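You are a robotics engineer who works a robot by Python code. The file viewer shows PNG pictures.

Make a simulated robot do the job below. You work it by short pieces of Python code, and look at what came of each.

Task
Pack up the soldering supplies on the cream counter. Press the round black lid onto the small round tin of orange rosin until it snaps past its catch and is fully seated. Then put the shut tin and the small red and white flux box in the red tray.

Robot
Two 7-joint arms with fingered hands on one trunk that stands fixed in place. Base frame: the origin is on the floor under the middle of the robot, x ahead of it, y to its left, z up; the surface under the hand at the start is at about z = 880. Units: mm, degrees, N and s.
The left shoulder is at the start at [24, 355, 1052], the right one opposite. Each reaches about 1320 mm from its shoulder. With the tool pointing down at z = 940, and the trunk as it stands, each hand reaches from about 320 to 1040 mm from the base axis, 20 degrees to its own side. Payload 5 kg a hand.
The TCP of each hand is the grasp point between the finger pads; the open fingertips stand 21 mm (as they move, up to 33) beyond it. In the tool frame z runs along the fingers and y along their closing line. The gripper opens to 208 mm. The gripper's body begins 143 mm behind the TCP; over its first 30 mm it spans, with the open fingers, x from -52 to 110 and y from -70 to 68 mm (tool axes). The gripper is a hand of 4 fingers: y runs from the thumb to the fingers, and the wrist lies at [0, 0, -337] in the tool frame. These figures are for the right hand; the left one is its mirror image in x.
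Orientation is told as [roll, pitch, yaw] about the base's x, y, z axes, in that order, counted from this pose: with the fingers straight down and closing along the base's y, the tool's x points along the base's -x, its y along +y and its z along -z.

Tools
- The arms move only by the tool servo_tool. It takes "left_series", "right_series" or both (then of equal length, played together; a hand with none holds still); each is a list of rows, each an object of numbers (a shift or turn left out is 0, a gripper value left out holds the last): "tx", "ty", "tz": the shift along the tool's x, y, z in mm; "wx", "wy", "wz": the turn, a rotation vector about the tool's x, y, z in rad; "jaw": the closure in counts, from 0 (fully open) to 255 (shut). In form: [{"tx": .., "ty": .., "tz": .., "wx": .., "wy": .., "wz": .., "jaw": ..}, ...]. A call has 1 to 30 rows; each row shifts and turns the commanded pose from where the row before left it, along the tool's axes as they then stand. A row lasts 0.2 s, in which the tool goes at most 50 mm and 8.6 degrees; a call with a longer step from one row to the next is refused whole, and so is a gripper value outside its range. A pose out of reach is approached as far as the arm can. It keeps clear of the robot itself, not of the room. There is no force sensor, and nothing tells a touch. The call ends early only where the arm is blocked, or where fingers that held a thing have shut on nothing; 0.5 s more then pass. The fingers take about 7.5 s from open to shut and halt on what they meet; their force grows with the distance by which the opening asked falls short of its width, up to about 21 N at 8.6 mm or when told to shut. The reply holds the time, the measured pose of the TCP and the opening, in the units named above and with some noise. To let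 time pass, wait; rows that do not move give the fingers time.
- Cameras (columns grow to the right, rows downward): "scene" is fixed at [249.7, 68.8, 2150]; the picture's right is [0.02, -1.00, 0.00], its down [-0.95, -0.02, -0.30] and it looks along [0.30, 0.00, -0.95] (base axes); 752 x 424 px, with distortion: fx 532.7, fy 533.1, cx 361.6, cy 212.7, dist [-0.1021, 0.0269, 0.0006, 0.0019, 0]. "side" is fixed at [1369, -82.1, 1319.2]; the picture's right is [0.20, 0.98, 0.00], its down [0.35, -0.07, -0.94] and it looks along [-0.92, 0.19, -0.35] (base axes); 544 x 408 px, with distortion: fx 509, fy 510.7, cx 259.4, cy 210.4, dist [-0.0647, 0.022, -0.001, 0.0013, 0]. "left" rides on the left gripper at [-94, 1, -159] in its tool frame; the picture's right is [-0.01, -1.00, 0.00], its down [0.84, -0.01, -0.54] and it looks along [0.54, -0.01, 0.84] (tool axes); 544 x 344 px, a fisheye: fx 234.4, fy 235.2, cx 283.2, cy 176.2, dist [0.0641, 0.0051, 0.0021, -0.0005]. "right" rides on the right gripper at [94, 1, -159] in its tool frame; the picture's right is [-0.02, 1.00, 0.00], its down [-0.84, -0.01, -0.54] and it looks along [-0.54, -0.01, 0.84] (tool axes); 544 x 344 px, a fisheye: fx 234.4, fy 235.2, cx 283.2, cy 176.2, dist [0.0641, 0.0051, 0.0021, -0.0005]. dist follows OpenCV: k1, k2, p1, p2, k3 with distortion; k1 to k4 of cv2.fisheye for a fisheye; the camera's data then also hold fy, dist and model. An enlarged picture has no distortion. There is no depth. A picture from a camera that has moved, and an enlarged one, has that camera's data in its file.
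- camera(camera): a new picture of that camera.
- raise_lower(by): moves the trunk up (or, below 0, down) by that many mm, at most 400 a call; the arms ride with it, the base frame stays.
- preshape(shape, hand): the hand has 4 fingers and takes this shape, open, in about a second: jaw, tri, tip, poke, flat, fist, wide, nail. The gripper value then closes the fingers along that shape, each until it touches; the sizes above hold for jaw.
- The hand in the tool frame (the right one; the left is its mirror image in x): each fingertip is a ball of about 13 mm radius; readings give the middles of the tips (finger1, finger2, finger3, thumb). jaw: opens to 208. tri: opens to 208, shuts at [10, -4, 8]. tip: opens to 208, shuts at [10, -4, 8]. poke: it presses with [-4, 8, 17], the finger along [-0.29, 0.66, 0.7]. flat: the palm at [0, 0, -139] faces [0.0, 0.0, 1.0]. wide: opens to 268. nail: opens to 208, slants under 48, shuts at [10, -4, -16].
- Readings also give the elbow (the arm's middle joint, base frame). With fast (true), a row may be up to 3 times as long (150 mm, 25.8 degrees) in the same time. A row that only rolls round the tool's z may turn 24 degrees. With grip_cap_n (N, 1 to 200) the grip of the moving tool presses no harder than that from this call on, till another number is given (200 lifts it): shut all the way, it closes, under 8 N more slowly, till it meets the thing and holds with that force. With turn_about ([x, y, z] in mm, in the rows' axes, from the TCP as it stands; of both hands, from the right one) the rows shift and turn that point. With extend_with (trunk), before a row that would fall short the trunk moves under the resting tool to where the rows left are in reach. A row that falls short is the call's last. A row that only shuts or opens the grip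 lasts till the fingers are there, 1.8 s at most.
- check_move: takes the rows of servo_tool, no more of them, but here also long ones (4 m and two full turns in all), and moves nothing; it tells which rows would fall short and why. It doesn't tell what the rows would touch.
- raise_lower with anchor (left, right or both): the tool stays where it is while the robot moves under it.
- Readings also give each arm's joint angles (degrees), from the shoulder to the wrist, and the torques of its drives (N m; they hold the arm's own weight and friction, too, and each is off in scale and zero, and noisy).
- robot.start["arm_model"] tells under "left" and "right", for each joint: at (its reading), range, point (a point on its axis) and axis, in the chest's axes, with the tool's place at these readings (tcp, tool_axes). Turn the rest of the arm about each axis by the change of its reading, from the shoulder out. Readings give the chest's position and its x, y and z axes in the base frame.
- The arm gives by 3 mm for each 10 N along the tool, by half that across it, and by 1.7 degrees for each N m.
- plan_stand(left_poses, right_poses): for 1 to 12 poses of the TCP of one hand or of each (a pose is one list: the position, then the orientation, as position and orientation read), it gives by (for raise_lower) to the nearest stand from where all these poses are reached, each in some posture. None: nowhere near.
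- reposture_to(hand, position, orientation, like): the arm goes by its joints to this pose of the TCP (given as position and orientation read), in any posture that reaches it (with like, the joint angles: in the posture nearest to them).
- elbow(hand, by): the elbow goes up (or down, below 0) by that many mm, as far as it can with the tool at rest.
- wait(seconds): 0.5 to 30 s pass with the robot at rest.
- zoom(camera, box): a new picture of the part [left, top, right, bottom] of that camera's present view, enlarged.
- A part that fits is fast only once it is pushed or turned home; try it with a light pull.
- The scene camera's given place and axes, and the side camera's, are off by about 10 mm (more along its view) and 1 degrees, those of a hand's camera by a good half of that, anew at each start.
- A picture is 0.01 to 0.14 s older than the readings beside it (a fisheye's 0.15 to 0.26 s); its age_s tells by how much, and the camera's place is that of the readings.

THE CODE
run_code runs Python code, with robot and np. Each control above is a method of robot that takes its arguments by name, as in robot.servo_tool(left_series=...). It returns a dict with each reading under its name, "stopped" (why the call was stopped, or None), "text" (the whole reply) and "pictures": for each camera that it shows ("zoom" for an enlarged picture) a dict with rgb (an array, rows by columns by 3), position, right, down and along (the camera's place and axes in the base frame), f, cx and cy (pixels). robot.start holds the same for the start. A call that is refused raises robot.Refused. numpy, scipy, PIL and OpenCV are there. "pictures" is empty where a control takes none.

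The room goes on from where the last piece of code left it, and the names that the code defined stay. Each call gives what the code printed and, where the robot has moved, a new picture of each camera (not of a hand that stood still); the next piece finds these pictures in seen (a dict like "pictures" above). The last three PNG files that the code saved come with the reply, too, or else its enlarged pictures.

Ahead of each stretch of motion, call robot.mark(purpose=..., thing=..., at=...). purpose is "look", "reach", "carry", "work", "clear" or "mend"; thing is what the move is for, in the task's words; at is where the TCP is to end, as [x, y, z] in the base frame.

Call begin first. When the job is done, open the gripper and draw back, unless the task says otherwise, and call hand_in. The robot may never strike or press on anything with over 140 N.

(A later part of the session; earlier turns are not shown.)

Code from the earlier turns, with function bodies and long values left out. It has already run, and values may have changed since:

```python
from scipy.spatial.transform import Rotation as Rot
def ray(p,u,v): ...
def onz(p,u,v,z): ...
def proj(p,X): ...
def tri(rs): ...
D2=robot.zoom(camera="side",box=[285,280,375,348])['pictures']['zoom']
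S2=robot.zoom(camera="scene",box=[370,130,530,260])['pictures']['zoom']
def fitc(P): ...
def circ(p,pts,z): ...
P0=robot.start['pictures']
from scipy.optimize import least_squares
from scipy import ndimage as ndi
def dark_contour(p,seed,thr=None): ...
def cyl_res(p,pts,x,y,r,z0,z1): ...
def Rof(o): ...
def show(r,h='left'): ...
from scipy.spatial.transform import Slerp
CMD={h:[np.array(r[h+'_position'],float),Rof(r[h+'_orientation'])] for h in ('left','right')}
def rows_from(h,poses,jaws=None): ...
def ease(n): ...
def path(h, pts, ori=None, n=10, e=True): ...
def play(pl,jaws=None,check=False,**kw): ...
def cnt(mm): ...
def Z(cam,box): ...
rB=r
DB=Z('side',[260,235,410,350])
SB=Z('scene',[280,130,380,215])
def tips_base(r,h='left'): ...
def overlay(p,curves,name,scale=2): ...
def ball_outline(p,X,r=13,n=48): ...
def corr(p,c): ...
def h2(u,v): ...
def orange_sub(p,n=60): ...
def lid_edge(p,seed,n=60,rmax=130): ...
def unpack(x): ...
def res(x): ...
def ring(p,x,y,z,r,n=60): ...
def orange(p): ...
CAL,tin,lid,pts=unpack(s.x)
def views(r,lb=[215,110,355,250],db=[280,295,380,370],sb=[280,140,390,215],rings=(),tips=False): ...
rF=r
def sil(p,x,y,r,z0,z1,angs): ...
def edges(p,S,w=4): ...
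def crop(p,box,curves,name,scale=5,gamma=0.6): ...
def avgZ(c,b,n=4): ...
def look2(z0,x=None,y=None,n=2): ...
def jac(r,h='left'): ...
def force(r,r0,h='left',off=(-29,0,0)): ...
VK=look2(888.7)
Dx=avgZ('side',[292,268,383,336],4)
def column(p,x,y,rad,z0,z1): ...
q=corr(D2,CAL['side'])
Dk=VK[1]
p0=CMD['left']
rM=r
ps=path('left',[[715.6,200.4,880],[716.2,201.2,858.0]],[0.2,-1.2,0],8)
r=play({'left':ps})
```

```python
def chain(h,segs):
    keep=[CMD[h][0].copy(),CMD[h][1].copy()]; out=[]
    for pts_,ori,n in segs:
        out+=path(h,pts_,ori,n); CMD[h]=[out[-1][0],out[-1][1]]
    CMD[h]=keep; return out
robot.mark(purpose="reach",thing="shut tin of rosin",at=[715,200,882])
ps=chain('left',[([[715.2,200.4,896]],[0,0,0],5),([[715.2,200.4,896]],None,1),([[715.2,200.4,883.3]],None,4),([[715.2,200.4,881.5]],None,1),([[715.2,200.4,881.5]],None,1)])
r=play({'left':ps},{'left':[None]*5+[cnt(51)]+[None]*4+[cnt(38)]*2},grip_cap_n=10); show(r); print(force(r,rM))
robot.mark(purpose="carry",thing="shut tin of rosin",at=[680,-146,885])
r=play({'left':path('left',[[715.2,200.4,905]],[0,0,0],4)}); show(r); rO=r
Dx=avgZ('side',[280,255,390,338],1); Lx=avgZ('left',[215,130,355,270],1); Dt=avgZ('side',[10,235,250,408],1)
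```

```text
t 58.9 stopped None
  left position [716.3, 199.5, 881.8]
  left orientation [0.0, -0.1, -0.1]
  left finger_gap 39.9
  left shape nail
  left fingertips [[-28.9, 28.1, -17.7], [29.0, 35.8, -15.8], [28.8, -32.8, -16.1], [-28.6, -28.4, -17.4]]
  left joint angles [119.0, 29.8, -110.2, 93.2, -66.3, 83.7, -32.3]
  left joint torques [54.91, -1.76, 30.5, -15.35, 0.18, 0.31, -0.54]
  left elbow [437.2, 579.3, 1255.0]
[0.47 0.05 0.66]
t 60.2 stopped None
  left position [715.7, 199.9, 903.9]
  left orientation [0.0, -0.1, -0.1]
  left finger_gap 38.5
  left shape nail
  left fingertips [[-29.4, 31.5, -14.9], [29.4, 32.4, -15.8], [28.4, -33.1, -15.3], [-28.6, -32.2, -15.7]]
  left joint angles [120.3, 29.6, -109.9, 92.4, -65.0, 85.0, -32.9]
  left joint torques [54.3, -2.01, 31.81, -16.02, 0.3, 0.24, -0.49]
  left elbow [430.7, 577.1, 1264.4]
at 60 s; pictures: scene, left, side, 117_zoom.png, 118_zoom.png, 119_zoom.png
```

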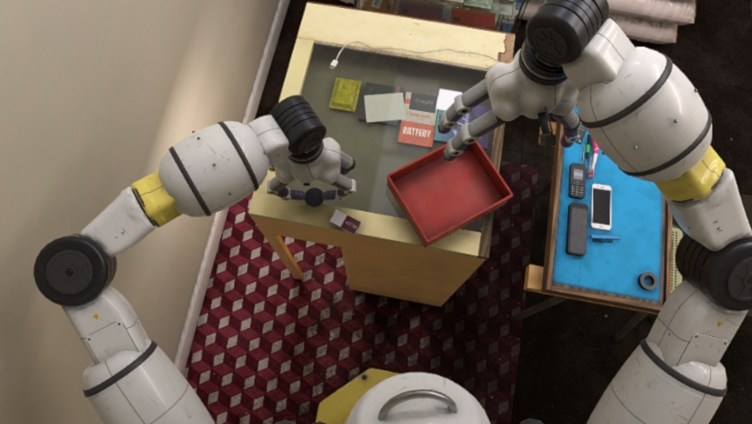

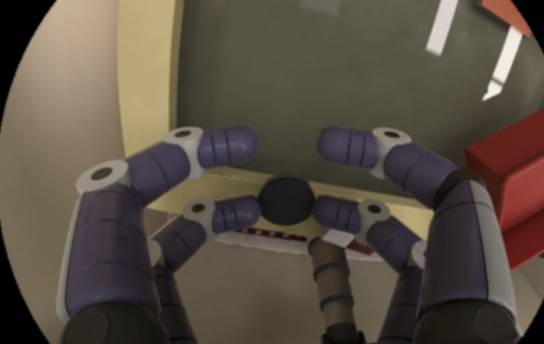

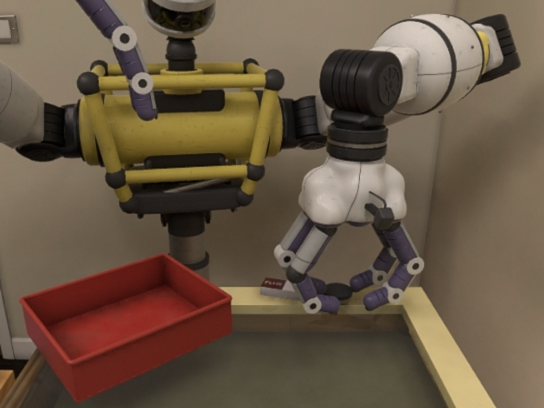

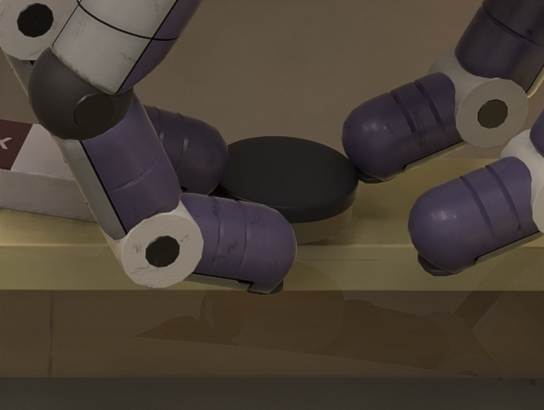

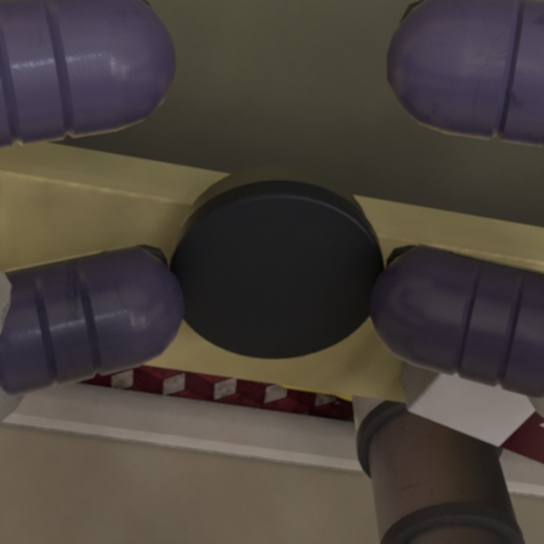

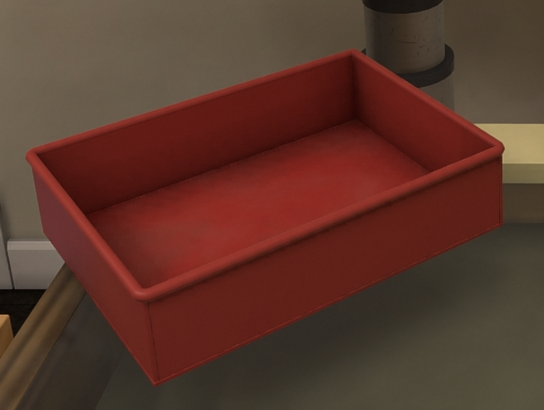

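```python
Dx=avgZ('side',[292,258,383,326],2); Lx=avgZ('left',[241,155,332,246],2)
crop(Dx,(155,100,425,300),[],'D.png',4); crop(Lx,(0,0,544,544),[],'L.png',2)
S2c=corr(S2,CAL['scene'])
def traypts(a):
    c=np.array([a[0],a[1],0]); f=np.array([np.cos(np.radians(a[2])),np.sin(np.radians(a[2])),0]); l=np.array([-f[1],f[0],0])
    return [c+sf*a[3]*f+sl*a[4]*l+[0,0,a[5]] for sf,sl in ((1,1),(-1,1),(-1,-1),(1,-1))]
def tr(a):
    P=traypts(a)
    return np.r_[(proj(Dt,P)-[(499,147),(353,52),(30,154),(143,295)]).ravel(),(proj(S2c,P[:3])-[(176,151),(299,366),(573,209)]).ravel()]
f=least_squares(tr,[703,-134,28,95,122,938]); TR=f.x; print(TR,f.fun)
P=traypts(TR)
for z in (880.5,883,886): print(z,proj(Dt,[[*P[1][:2],z],[*P[3][:2],z],[*P[0][:2],z]]))
crop(Dt,(280,30,520,240),[],'T.png',4)
# hand outline from the scene picture taken at 56 mm opening
q=corr(SB,CAL['scene']); print('PIP',onz(q,*h2(289,400),961+75)-rB['left_position'],onz(q,*h2(1207,400),961+75)-rB['left_position'],'DIP',onz(q,*h2(411,505),961+28)-rB['left_position'])
q=corr(DB,CAL['side'])
for uv in ((499,21),(437,140)):
    o,d=ray(q,*uv); print(o+d*(741+29+15-o[0])/d[0]-rB['left_position'])
```

```text
[ 701.51 -133.38   28.81   93.75  119.97  940.5 ] [ 1.37 -0.46  0.13 -0.5   0.7   0.24 -0.26  0.51 -1.7   2.23  2.17 -4.55
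  1.57  2.67]
880.5 [[357.42 119.35]
 [156.23 385.63]
 [501.3  223.47]]
883 [[357.25 116.59]
 [155.69 382.  ]
 [501.26 220.35]]
886 [[357.04 113.27]
 [155.03 377.63]
 [501.21 216.6 ]]
PIP [-35.19 106.03  75.  ] [ -36.21 -105.11   75.  ] DIP [-43.    83.66  28.  ]
[44.2  91.2  76.96]
[44.2  70.38 26.95]
at 60 s; pictures: D.png, L.png, T.png
```

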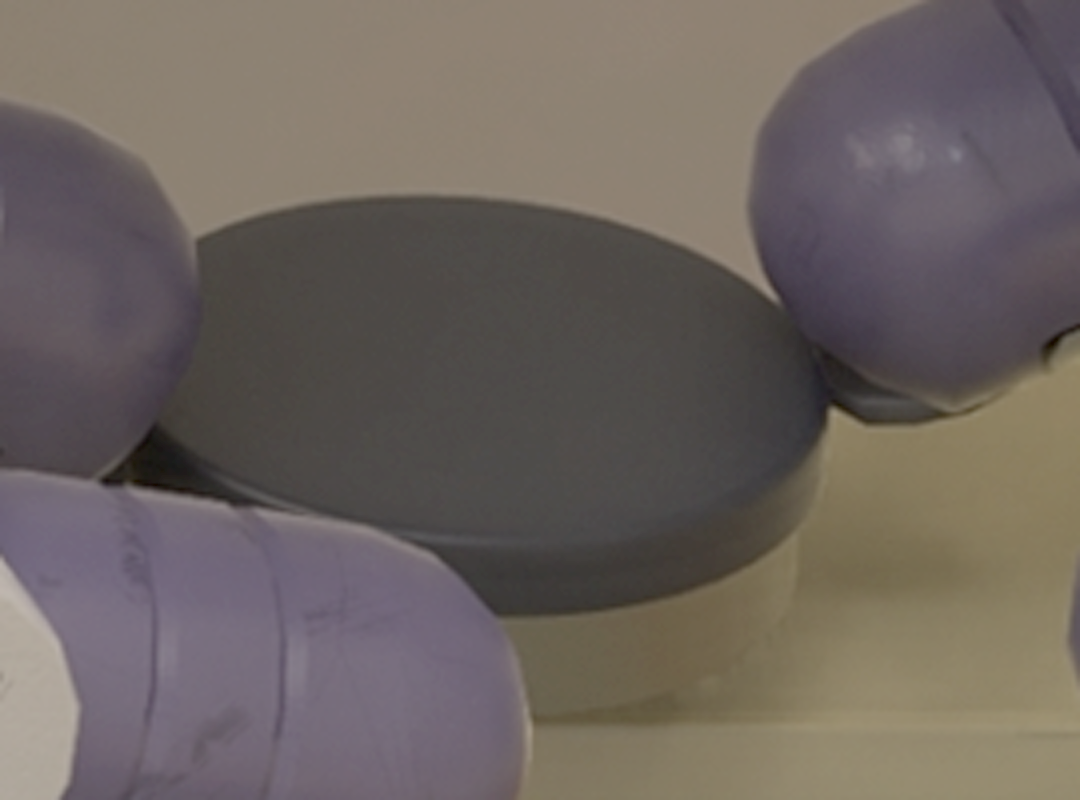

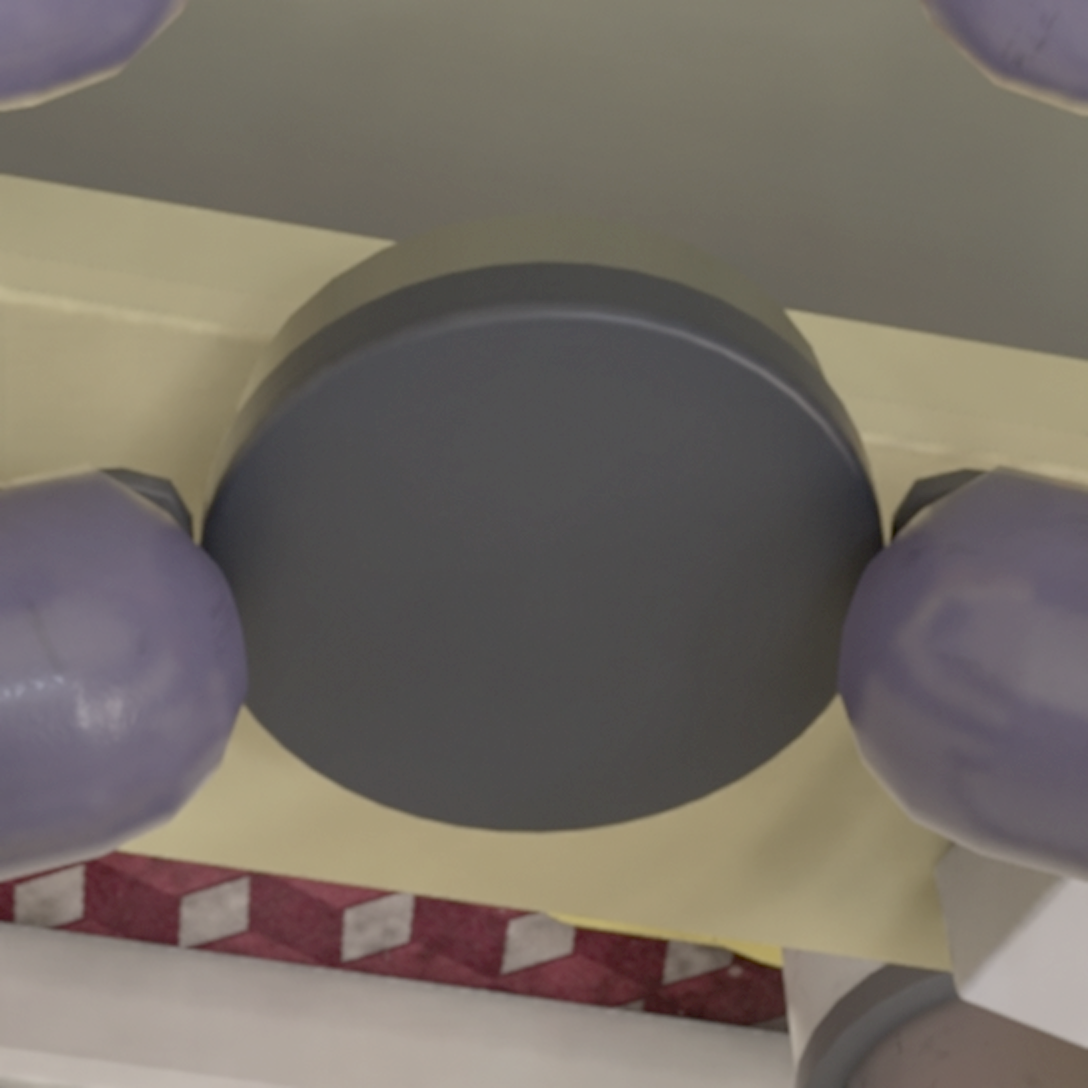

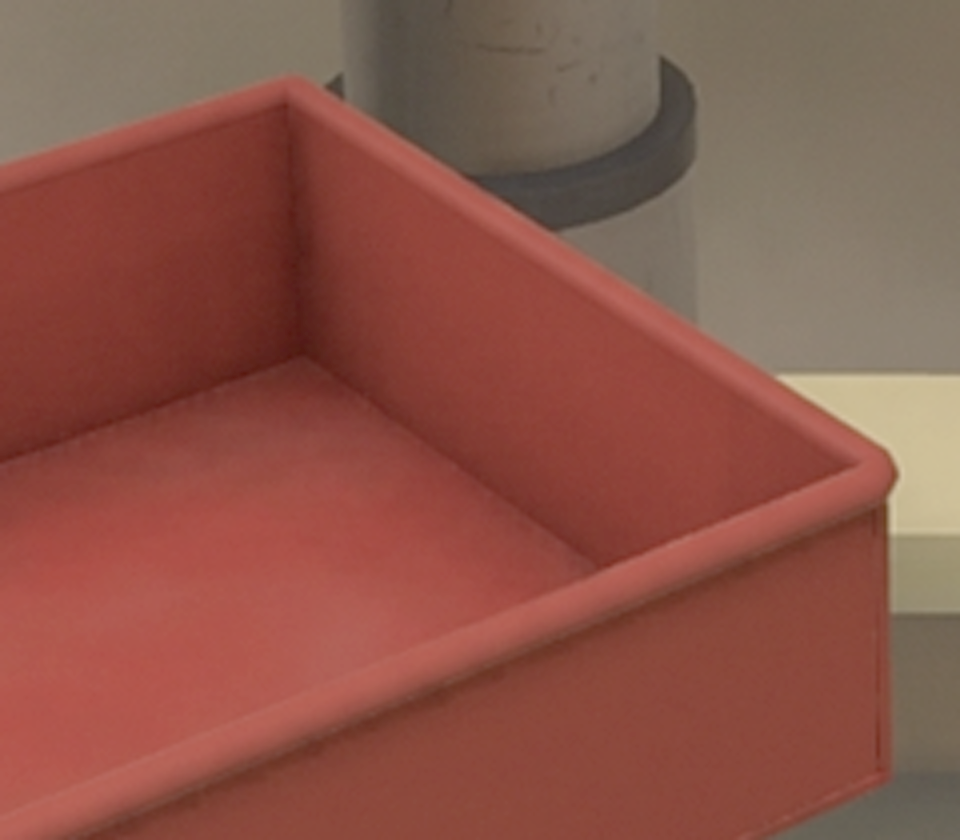

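```python
fT=np.array([np.cos(np.radians(TR[2])),np.sin(np.radians(TR[2])),0]); lT=np.array([-fT[1],fT[0],0]); cT=np.array([TR[0],TR[1],0])
wall=np.array([[*(P[i][:2]*(1-s)+P[(i+1)%4][:2]*s),z] for i in range(4) for s in np.linspace(0,1,60) for z in np.linspace(882,940.5,14)])
HP=np.array([[sx*29,sy*y,z,rr] for sx in(-1,1) for sy in(-1,1) for y,z,rr in((36,-16,15),(55,-22,14),(72,-27,16),(82,-52,14),(91,-77,17))]+[[29,0,-5,26]])
def clear(ps): return np.array([ (np.linalg.norm((p+HP[:,:3]@R.T)[:,None]-wall[None],axis=2).min(1)-HP[:,3]-4).min() for p,R in ps])
g=cT-22*fT
up=lambda q,z:[q[0],q[1],z]
psL=path('left',[[715,200,1010],[712,170,1010],up(g,1030),up(g,1030),up(g,930),up(g,890.3)],None,24)
sl=Slerp([0,1],Rot.from_matrix([CMD['left'][1],Rof([0,0,TR[2]])])); ss=np.r_[0,0,ease(13),np.ones(9)]
psL=[(p,sl(s).as_matrix()) for (p,_),s in zip(psL,ss)]
psR=path('right',[[680,-450,1218]],None,13); psR+=[psR[-1]]*11
print(clear(psL)); print(np.array([p for p,_ in psL])); print(np.linalg.norm(np.diff([p for p,_ in psL],axis=0),axis=1).max())
print(play({'left':psL,'right':psR},check=True)['text'])
```

```text
[83.3  87.08 92.06 94.13 94.22 88.93 81.06 73.46 70.86 56.69 46.05 48.72
 59.66 62.95 46.61 31.87 20.26 14.15 13.18 12.89 12.86 12.8  12.81 12.8 ]
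[[ 715.19  200.38  908.15]
 [ 715.16  200.14  916.8 ]
 [ 715.04  199.12  929.35]
 [ 714.72  196.08  943.97]
 [ 714.04  189.22  958.98]
 [ 712.79  176.46  973.12]
 [ 710.82  156.11  985.54]
 [ 708.08  127.55  995.78]
 [ 704.64   91.6  1003.58]
 [ 700.73   50.61 1008.72]
 [ 696.67    7.93 1010.95]
 [ 692.79  -32.76 1009.93]
 [ 689.42  -68.29 1005.37]
 [ 686.73  -96.61  997.18]
 [ 684.78 -117.1   985.61]
 [ 683.52 -130.41  971.35]
 [ 682.79 -138.05  955.47]
 [ 682.44 -141.82  939.37]
 [ 682.29 -143.36  924.4 ]
 [ 682.24 -143.86  911.71]
 [ 682.23 -143.97  901.96]
 [ 682.23 -143.98  895.31]
 [ 682.23 -143.98  891.53]
 [ 682.23 -143.98  890.3 ]]
42.93198759944167
every row is in reach
left fingertips at the last pose, as now bent (base frame): [[693.0, -103.0, 905.0], [642.0, -130.0, 905.0], [674.0, -188.0, 905.0], [724.0, -158.0, 906.0]]
right fingertips at the last pose, as now bent (base frame): [[637.0, -338.0, 1210.0], [694.0, -331.0, 1210.0], [723.0, -561.0, 1210.0], [665.0, -569.0, 1210.0]]
at 60 s; pictures: scene, side
```

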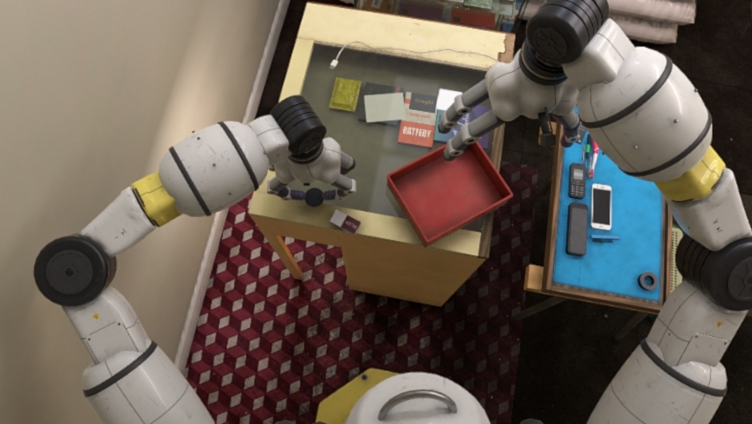

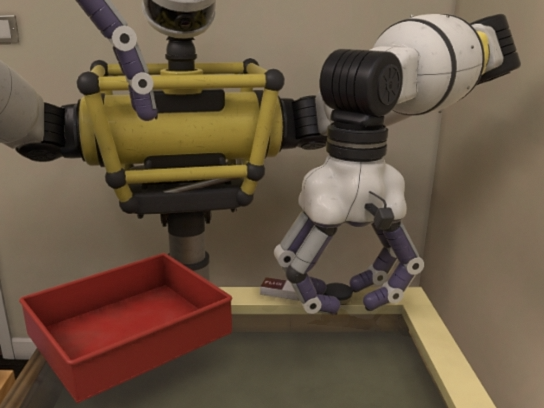

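```python
robot.mark(purpose="carry",thing="shut tin of rosin",at=[682,-144,890])
r=play({'left':psL,'right':psR},{'left':[cnt(32)]*24},grip_cap_n=5); show(r); show(r,'right'); rP=r
Lx=avgZ('left',[150,100,420,300],1); Dx=avgZ('side',[10,200,250,408],1); Sx=avgZ('scene',[370,130,530,260],1)
```

```text
t 65.5 stopped None
  left position [682.0, -143.8, 891.7]
  left orientation [0.0, 0.3, 28.9]
  left finger_gap 37.1
  left shape nail
  left fingertips [[-29.1, 25.7, -17.3], [28.5, 33.2, -15.2], [28.8, -32.8, -14.6], [-29.4, -28.5, -16.4]]
  left joint angles [119.0, -4.8, -109.3, 70.1, -55.7, 81.3, 6.2]
  left joint torques [52.82, 14.54, 25.36, -18.44, 0.12, 0.09, -0.34]
  left elbow [475.5, 276.0, 1277.2]
t 65.5 stopped None
  right position [679.2, -448.6, 1218.3]
  right orientation [-0.1, 0.2, 7.2]
  right finger_gap 208.1
  right shape jaw
  right fingertips [[29.4, 115.9, 8.4], [-28.5, 116.1, 9.5], [-29.0, -116.0, 8.8], [29.0, -117.4, 7.6]]
  right joint angles [141.5, 39.4, -112.7, 73.0, 123.3, -111.7, -64.8]
  right joint torques [58.5, -21.59, 12.97, -14.66, -0.16, 0.29, 0.68]
  right elbow [299.5, -654.0, 1364.1]
at 65 s; pictures: scene, right, left, side, 128_zoom.png, 129_zoom.png, 130_zoom.png
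```

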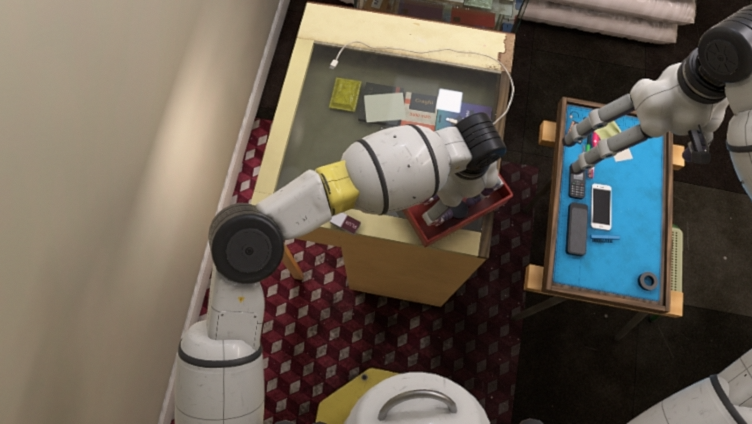

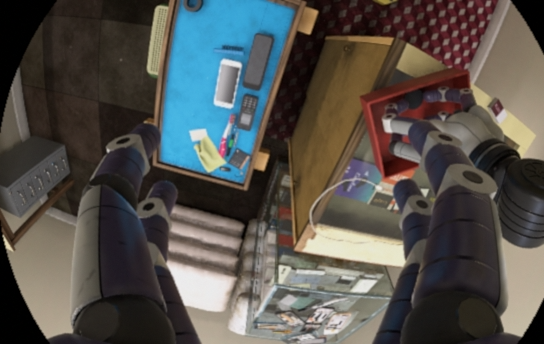

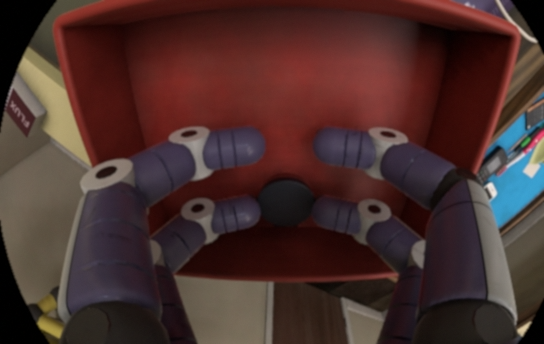

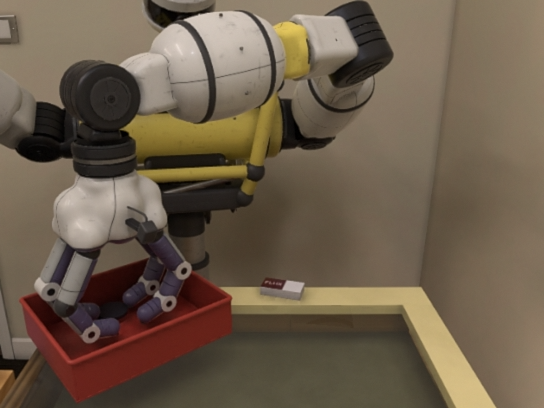

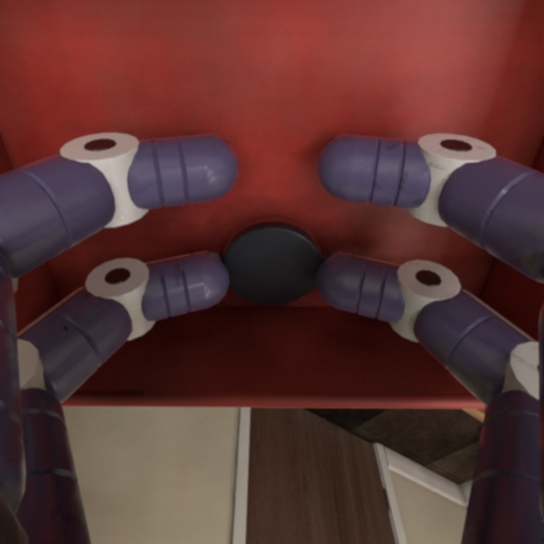

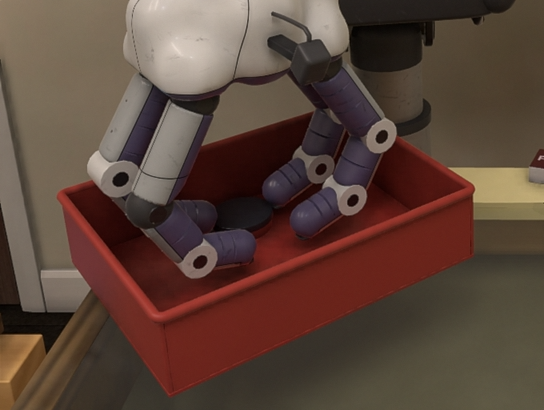

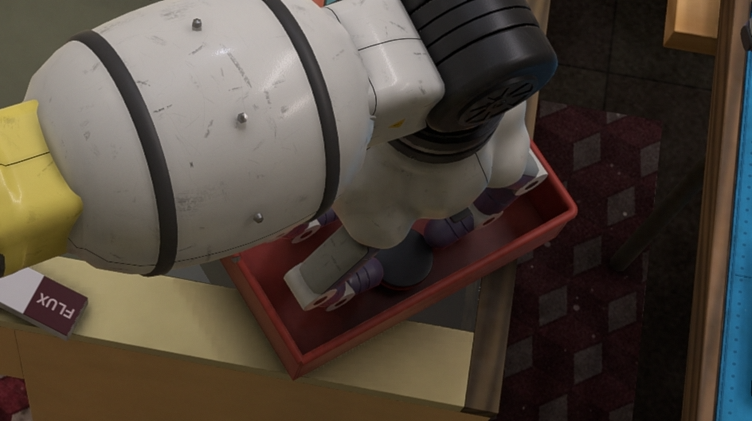

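```python
bc=pts[:4].mean(0); bd=(pts[0]+pts[1]-pts[2]-pts[3]); byaw=np.degrees(np.arctan2(bd[1],bd[0])); print(bc,byaw)
def arc(g,z,yaw,n,top=1035,lead=5,tail=5):
    p=CMD['left'][0]
    ps=path('left',[up(p,950),up(p,top),up(p,top),up(g,top),up(g,top),up(g,940),up(g,z)],None,n,e=False)
    # ease in and out
    keep=CMD['left']; C=np.array([p,up(p,950),up(p,top),up(p,top),up(g,top),up(g,top),up(g,940),up(g,z)],float)
    t=np.arange(1,n+1)/n; ss=0.35*t+0.65*ease(n); ss=np.interp(t,np.linspace(0,1,201),np.cumsum(np.r_[0,np.minimum(1,np.minimum(np.linspace(0,1,200),np.linspace(1,0,200))/0.2)]));ss/=ss[-1]
    sl=Slerp([0,1],Rot.from_matrix([CMD['left'][1],Rof([0,0,yaw])])); so=np.r_[np.zeros(lead),ease(n-lead-tail),np.ones(tail)]
    out=[]
    for s,o in zip(ss,so):
        c=C.copy()
        while len(c)>1: c=c[:-1]*(1-s)+c[1:]*s
        out.append((c[0],sl(min(o,1)).as_matrix()))
    return out
ps=arc(bc,880.2,byaw,20,top=1015)
cl=clear(ps); print(cl); print(np.array([p for p,_ in ps])); st=np.linalg.norm(np.diff([p for p,_ in ps],axis=0),axis=1).max(); print(st)
txt=play({'left':ps},check=True)['text']; print(txt)
if cl.min()>10 and st<50 and txt.startswith('every'):
    robot.mark(purpose="clear",thing="shut tin of rosin",at=[682,-144,891])
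    r=play({'left':[tuple(CMD['left'])]},{'left':[cnt(48)]}); show(r)
    robot.mark(purpose="reach",thing="red and white flux box",at=[626,122,880])
    r=play({'left':ps}); show(r); rQ=r
    Lx=avgZ('left',[190,90,380,280],1); Dx=avgZ('side',[215,235,355,340],1); Sx=avgZ('scene',[280,180,410,255],1)
```

```text
[625.63 122.29 895.48] 61.98678593400533
[12.83 12.82 12.86 13.43 21.45 34.09 46.97 57.62 45.09 39.85 46.12 59.55
 58.61 55.49 50.9  45.57 41.77 35.82 31.43 30.38]
[[ 682.23 -143.98  893.27]
 [ 682.23 -143.98  902.87]
 [ 682.19 -143.81  918.82]
 [ 681.9  -142.41  939.82]
 [ 680.76 -137.09  960.81]
 [ 678.3  -125.5   977.71]
 [ 674.22 -106.3   990.4 ]
 [ 668.54  -79.58  999.06]
 [ 661.59  -46.86 1003.97]
 [ 653.93  -10.85 1005.32]
 [ 646.28   25.17 1003.13]
 [ 639.32   57.88  997.24]
 [ 633.64   84.61  987.38]
 [ 629.56  103.81  973.23]
 [ 627.1   115.4   954.63]
 [ 625.97  120.72  931.87]
 [ 625.67  122.12  909.54]
 [ 625.63  122.28  892.96]
 [ 625.63  122.29  883.19]
 [ 625.63  122.29  880.2 ]]
36.88631354146067
every row is in reach
left fingertips at the last pose, as now bent (base frame): [[617.0, 160.0, 897.0], [583.0, 112.0, 895.0], [641.0, 81.0, 895.0], [665.0, 134.0, 896.0]]
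t 66.2 stopped None
  left position [680.7, -144.3, 888.9]
  left orientation [0.0, 0.2, 28.9]
  left finger_gap 48.0
  left shape nail
  left fingertips [[-28.3, 36.0, -16.1], [29.1, 37.2, -16.1], [29.9, -36.4, -14.9], [-28.7, -36.3, -16.2]]
  left joint angles [119.0, -4.9, -109.4, 70.2, -55.8, 81.2, 6.3]
  left joint torques [55.86, 15.09, 26.14, -19.46, 0.11, 0.17, -0.35]
  left elbow [472.8, 277.1, 1279.0]
t 70.5 stopped None
  left position [625.7, 121.7, 879.4]
  left orientation [0.2, -0.1, 62.1]
  left finger_gap 48.1
  left shape nail
  left fingertips [[-28.5, 37.0, -15.4], [29.1, 37.2, -16.1], [29.9, -36.4, -14.9], [-29.0, -37.6, -15.4]]
  left joint angles [130.0, 22.7, -119.9, 103.4, -56.5, 72.4, 37.8]
  left joint torques [49.51, 2.79, 27.93, -18.29, 0.12, 0.22, -0.36]
  left elbow [410.5, 519.4, 1341.0]
at 71 s; pictures: scene, left, side, 135_zoom.png, 136_zoom.png, 137_zoom.png
```

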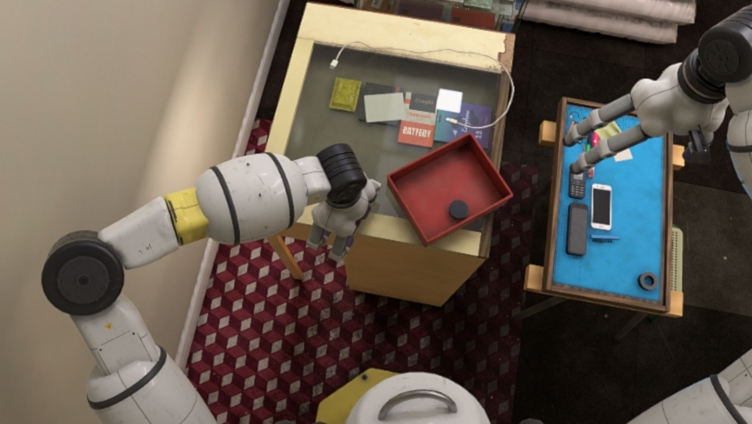

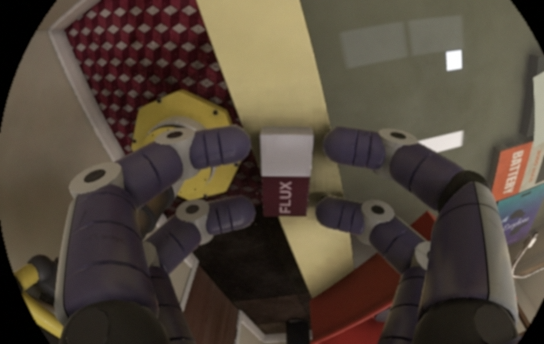

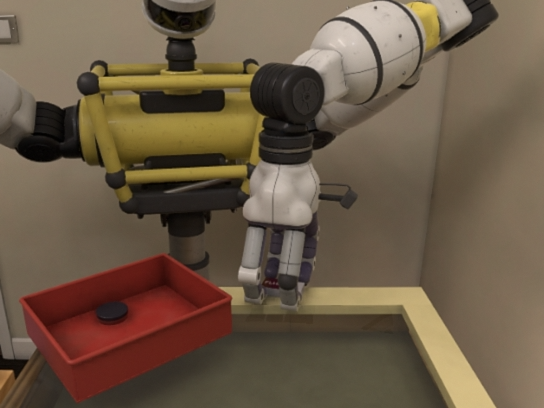

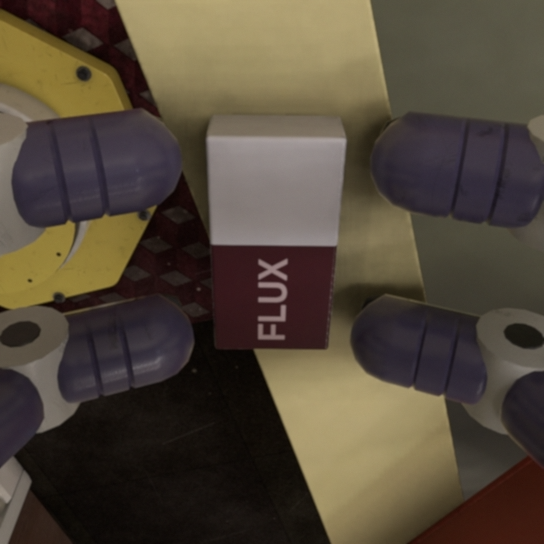

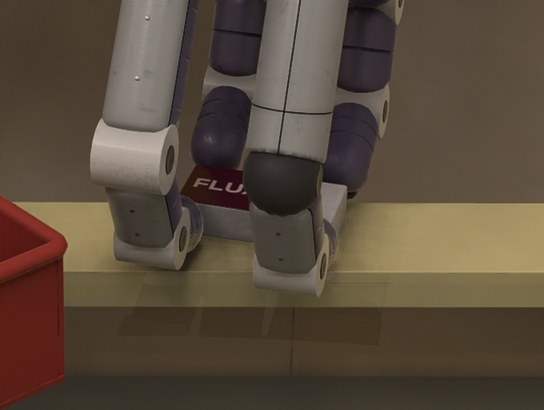

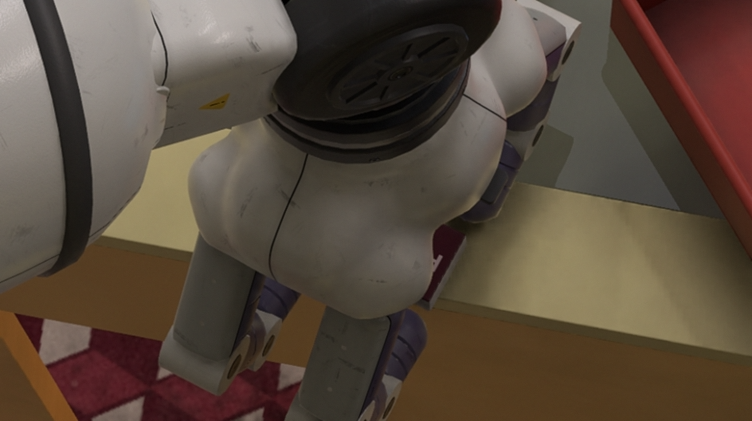

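```python
r=play({'left':[tuple(CMD['left'])]},{'left':[cnt(15)]},grip_cap_n=8); show(r)
L0=avgZ('left',[190,90,380,280],1)
ft=np.array(r['left_fingertips'])
if np.all(np.abs(np.abs(ft[:,1])-29)<4):
    robot.mark(purpose="carry",thing="red and white flux box",at=[724,-121,884])
    r=play({'left':path('left',[up(bc,897)],None,3)}); show(r)
Lx=avgZ('left',[190,90,380,280],1); Dx=avgZ('side',[215,225,355,330],1)
```

```text
t 71.5 stopped None
  left position [625.7, 121.6, 879.5]
  left orientation [0.1, -0.1, 62.1]
  left finger_gap 32.5
  left shape nail
  left fingertips [[-28.8, 26.9, -15.7], [28.8, 28.6, -16.2], [28.6, -28.1, -15.3], [-29.0, -30.4, -17.4]]
  left joint angles [130.0, 22.7, -119.8, 103.4, -56.6, 72.4, 37.8]
  left joint torques [50.06, 1.58, 28.43, -19.21, -0.02, 0.22, -0.32]
  left elbow [410.5, 519.4, 1341.0]
t 72.4 stopped None
  left position [626.2, 121.8, 896.7]
  left orientation [0.0, -0.1, 62.1]
  left finger_gap 32.4
  left shape nail
  left fingertips [[-28.8, 26.9, -15.7], [28.8, 28.6, -16.2], [28.6, -28.1, -15.3], [-29.0, -30.4, -17.4]]
  left joint angles [130.8, 23.0, -119.0, 102.8, -55.8, 73.8, 37.3]
  left joint torques [48.39, 2.85, 27.55, -20.02, 0.09, 0.23, -0.38]
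  left elbow [404.5, 525.6, 1343.9]
at 72 s; pictures: scene, left, side, 140_zoom.png, 142_zoom.png, 143_zoom.png
```

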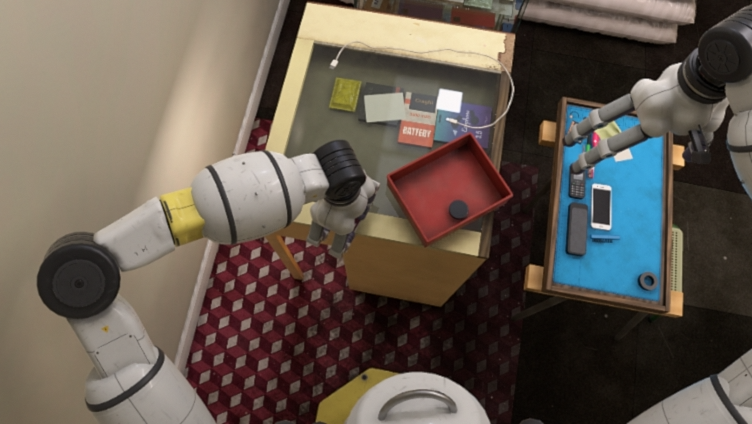

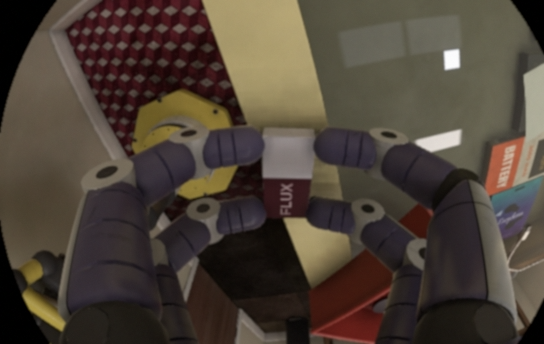

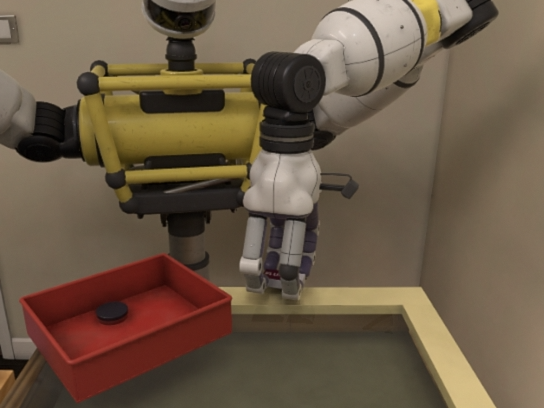

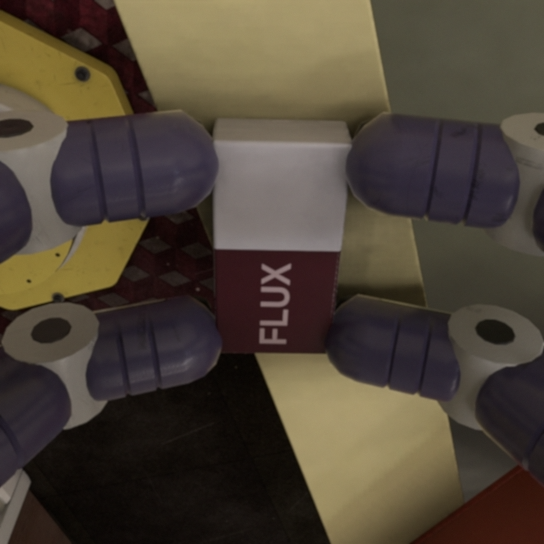

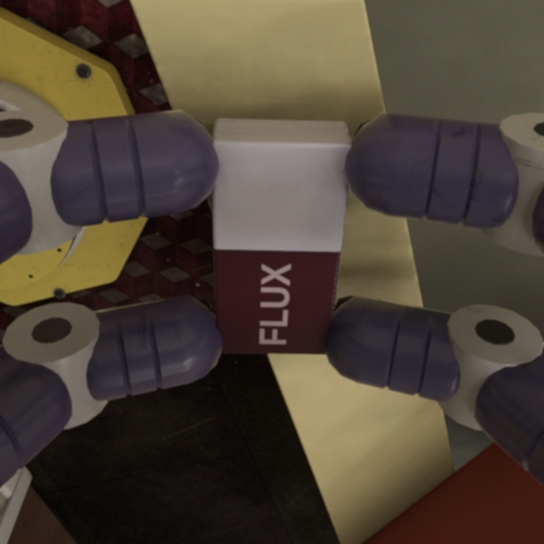

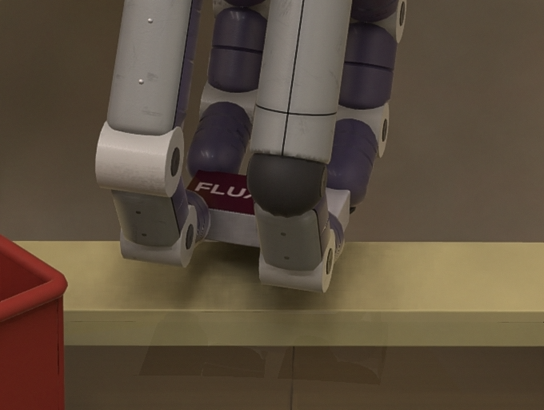

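```python
g2=cT+26*fT
ps=arc(g2,882.8,TR[2],20,top=1015,lead=3,tail=7)
cl=clear(ps); print(cl); st=np.linalg.norm(np.diff([p for p,_ in ps],axis=0),axis=1).max()
txt=play({'left':ps},check=True)['text']; print(txt)
if cl.min()>10 and st<50 and txt.startswith('every'):
    robot.mark(purpose="carry",thing="red and white flux box",at=[724,-121,883])
    r=play({'left':ps}); show(r); rR=r
    Lx=avgZ('left',[190,90,380,280],1); Dx=avgZ('side',[10,220,250,408],1); Rx=avgZ('right',[350,55,480,185],1)
```

```text
[39.21 41.49 44.99 49.09 55.08 59.22 61.68 63.53 49.26 40.23 42.76 54.39
 52.86 42.24 29.85 20.48 18.8  18.76 15.48 13.82]
every row is in reach
left fingertips at the last pose, as now bent (base frame): [[737.0, -83.0, 898.0], [686.0, -110.0, 898.0], [713.0, -159.0, 898.0], [765.0, -133.0, 899.0]]
t 76.9 stopped None
  left position [725.3, -121.1, 881.2]
  left orientation [0.1, 0.1, 28.7]
  left finger_gap 31.7
  left shape nail
  left fingertips [[-28.8, 26.9, -15.7], [28.8, 28.6, -16.2], [28.6, -28.1, -15.3], [-28.7, -31.0, -15.4]]
  left joint angles [116.9, -4.4, -110.4, 65.5, -56.9, 82.5, 1.6]
  left joint torques [58.53, 13.94, 25.87, -18.86, 0.09, 0.06, -0.46]
  left elbow [486.5, 281.8, 1263.2]
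at 77 s; pictures: scene, left, side, 147_zoom.png, 148_zoom.png, 149_zoom.png
```

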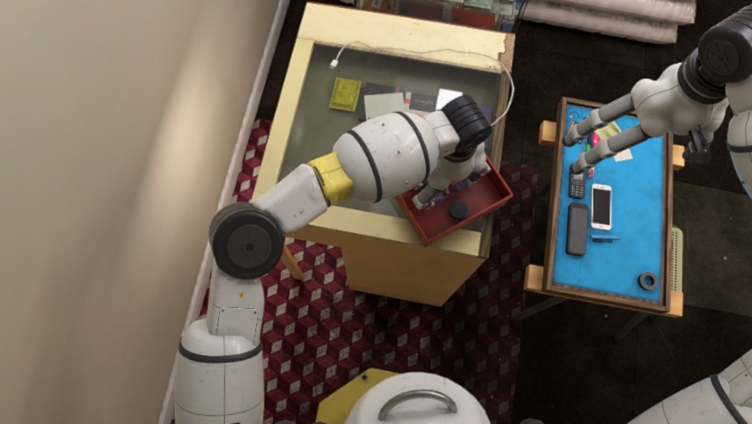

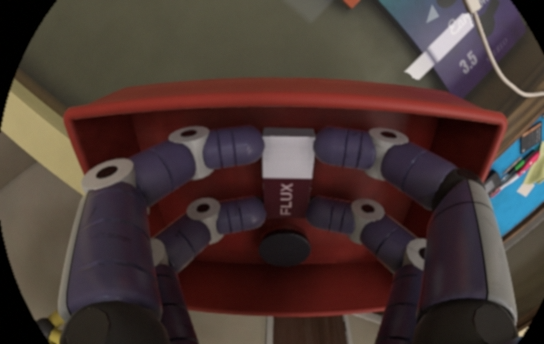

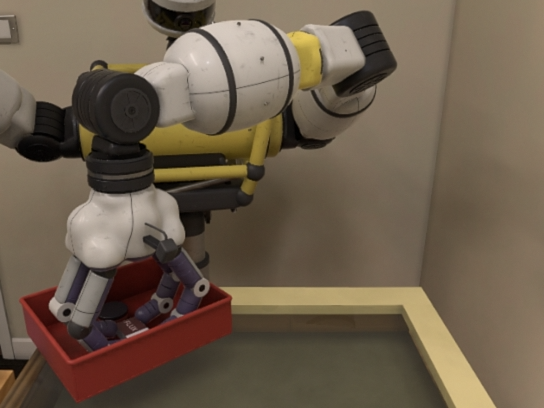

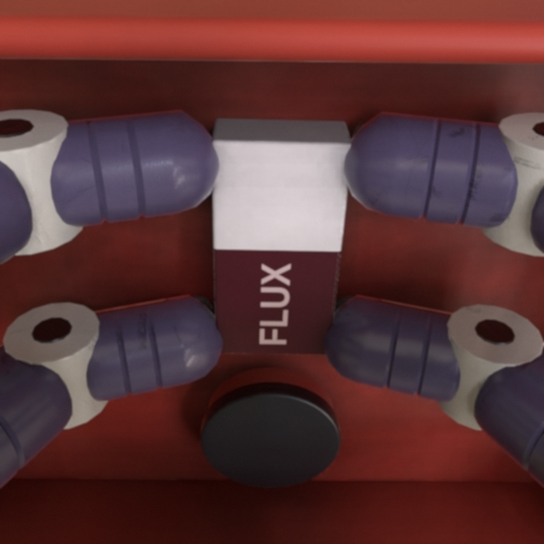

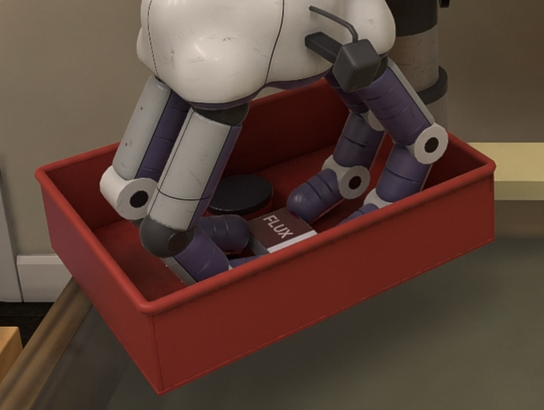

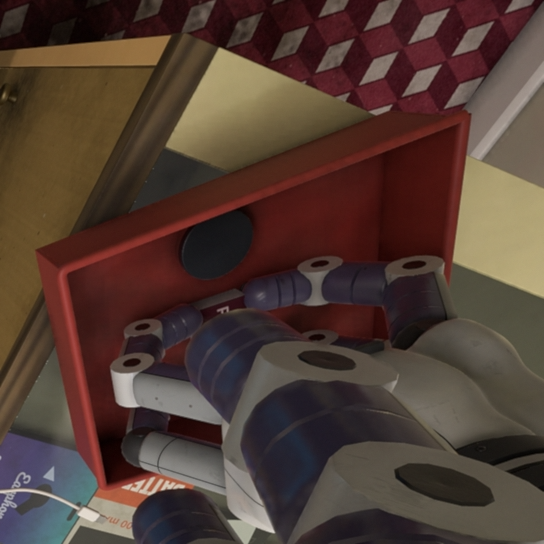

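```python
robot.mark(purpose="clear",thing="red and white flux box",at=[700,120,1080])
p=CMD['left'][0]
ps=[tuple(CMD['left'])]+path('left',[up(p,960),up(p,1040),up(p,1080),[700,120,1080]],None,16)
print(clear(ps)); jw=[cnt(48) if q[2]<985 else 0 for q,_ in ps]; print(jw)
r=play({'left':ps},{'left':jw}); show(r)
Sx=avgZ('scene',[370,130,530,260],1); Dt2=avgZ('side',[10,235,250,408],1); Dx=avgZ('side',[72,285,163,353],3)
print(proj(Dt2,P))
c=tri([ray(corr(robot.camera(camera='scene')['pictures']['scene'],CAL['scene']),458.5,209.5),ray(corr(P0['side'],CAL['side']),112,310)]); print(c)
crop(Dx,(0,0,544,410),[],'D.png',2); crop(Sx,(0,0,752,421),[],'S.png',1.5,0.8); crop(Dt2,(0,0,544,410),[],'T.png',1.5,0.8)
```

```text
[ 13.82  15.86  18.76  18.82  20.23  29.08  45.85  65.46  84.52 101.05
 110.38 108.39 108.85 115.85 128.83 141.78 147.32]
[196.15384615384613, 196.15384615384613, 196.15384615384613, 196.15384615384613, 196.15384615384613, 196.15384615384613, 196.15384615384613, 0, 0, 0, 0, 0, 0, 0, 0, 0, 0]
t 81.4 stopped None
  left position [700.3, 121.1, 1079.8]
  left orientation [-0.2, 0.1, 28.7]
  left finger_gap 207.2
  left shape nail
  left fingertips [[-28.5, 117.4, 8.3], [29.1, 116.9, 8.1], [28.9, -116.9, 9.1], [-28.8, -117.1, 7.8]]
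  left joint angles [130.3, 19.4, -107.3, 79.2, -53.3, 94.6, -5.7]
  left joint torques [53.17, 4.97, 26.74, -19.9, 0.19, 0.11, -0.35]
  left elbow [410.7, 491.1, 1352.3]
[[500.37 146.54]
 [353.13  51.5 ]
 [ 30.7  154.24]
 [142.74 295.51]]
(array([ 655.68, -159.55,  896.4 ]), [0.4, 0.4])
at 81 s; pictures: scene, left, side, D.png, S.png, T.png
```

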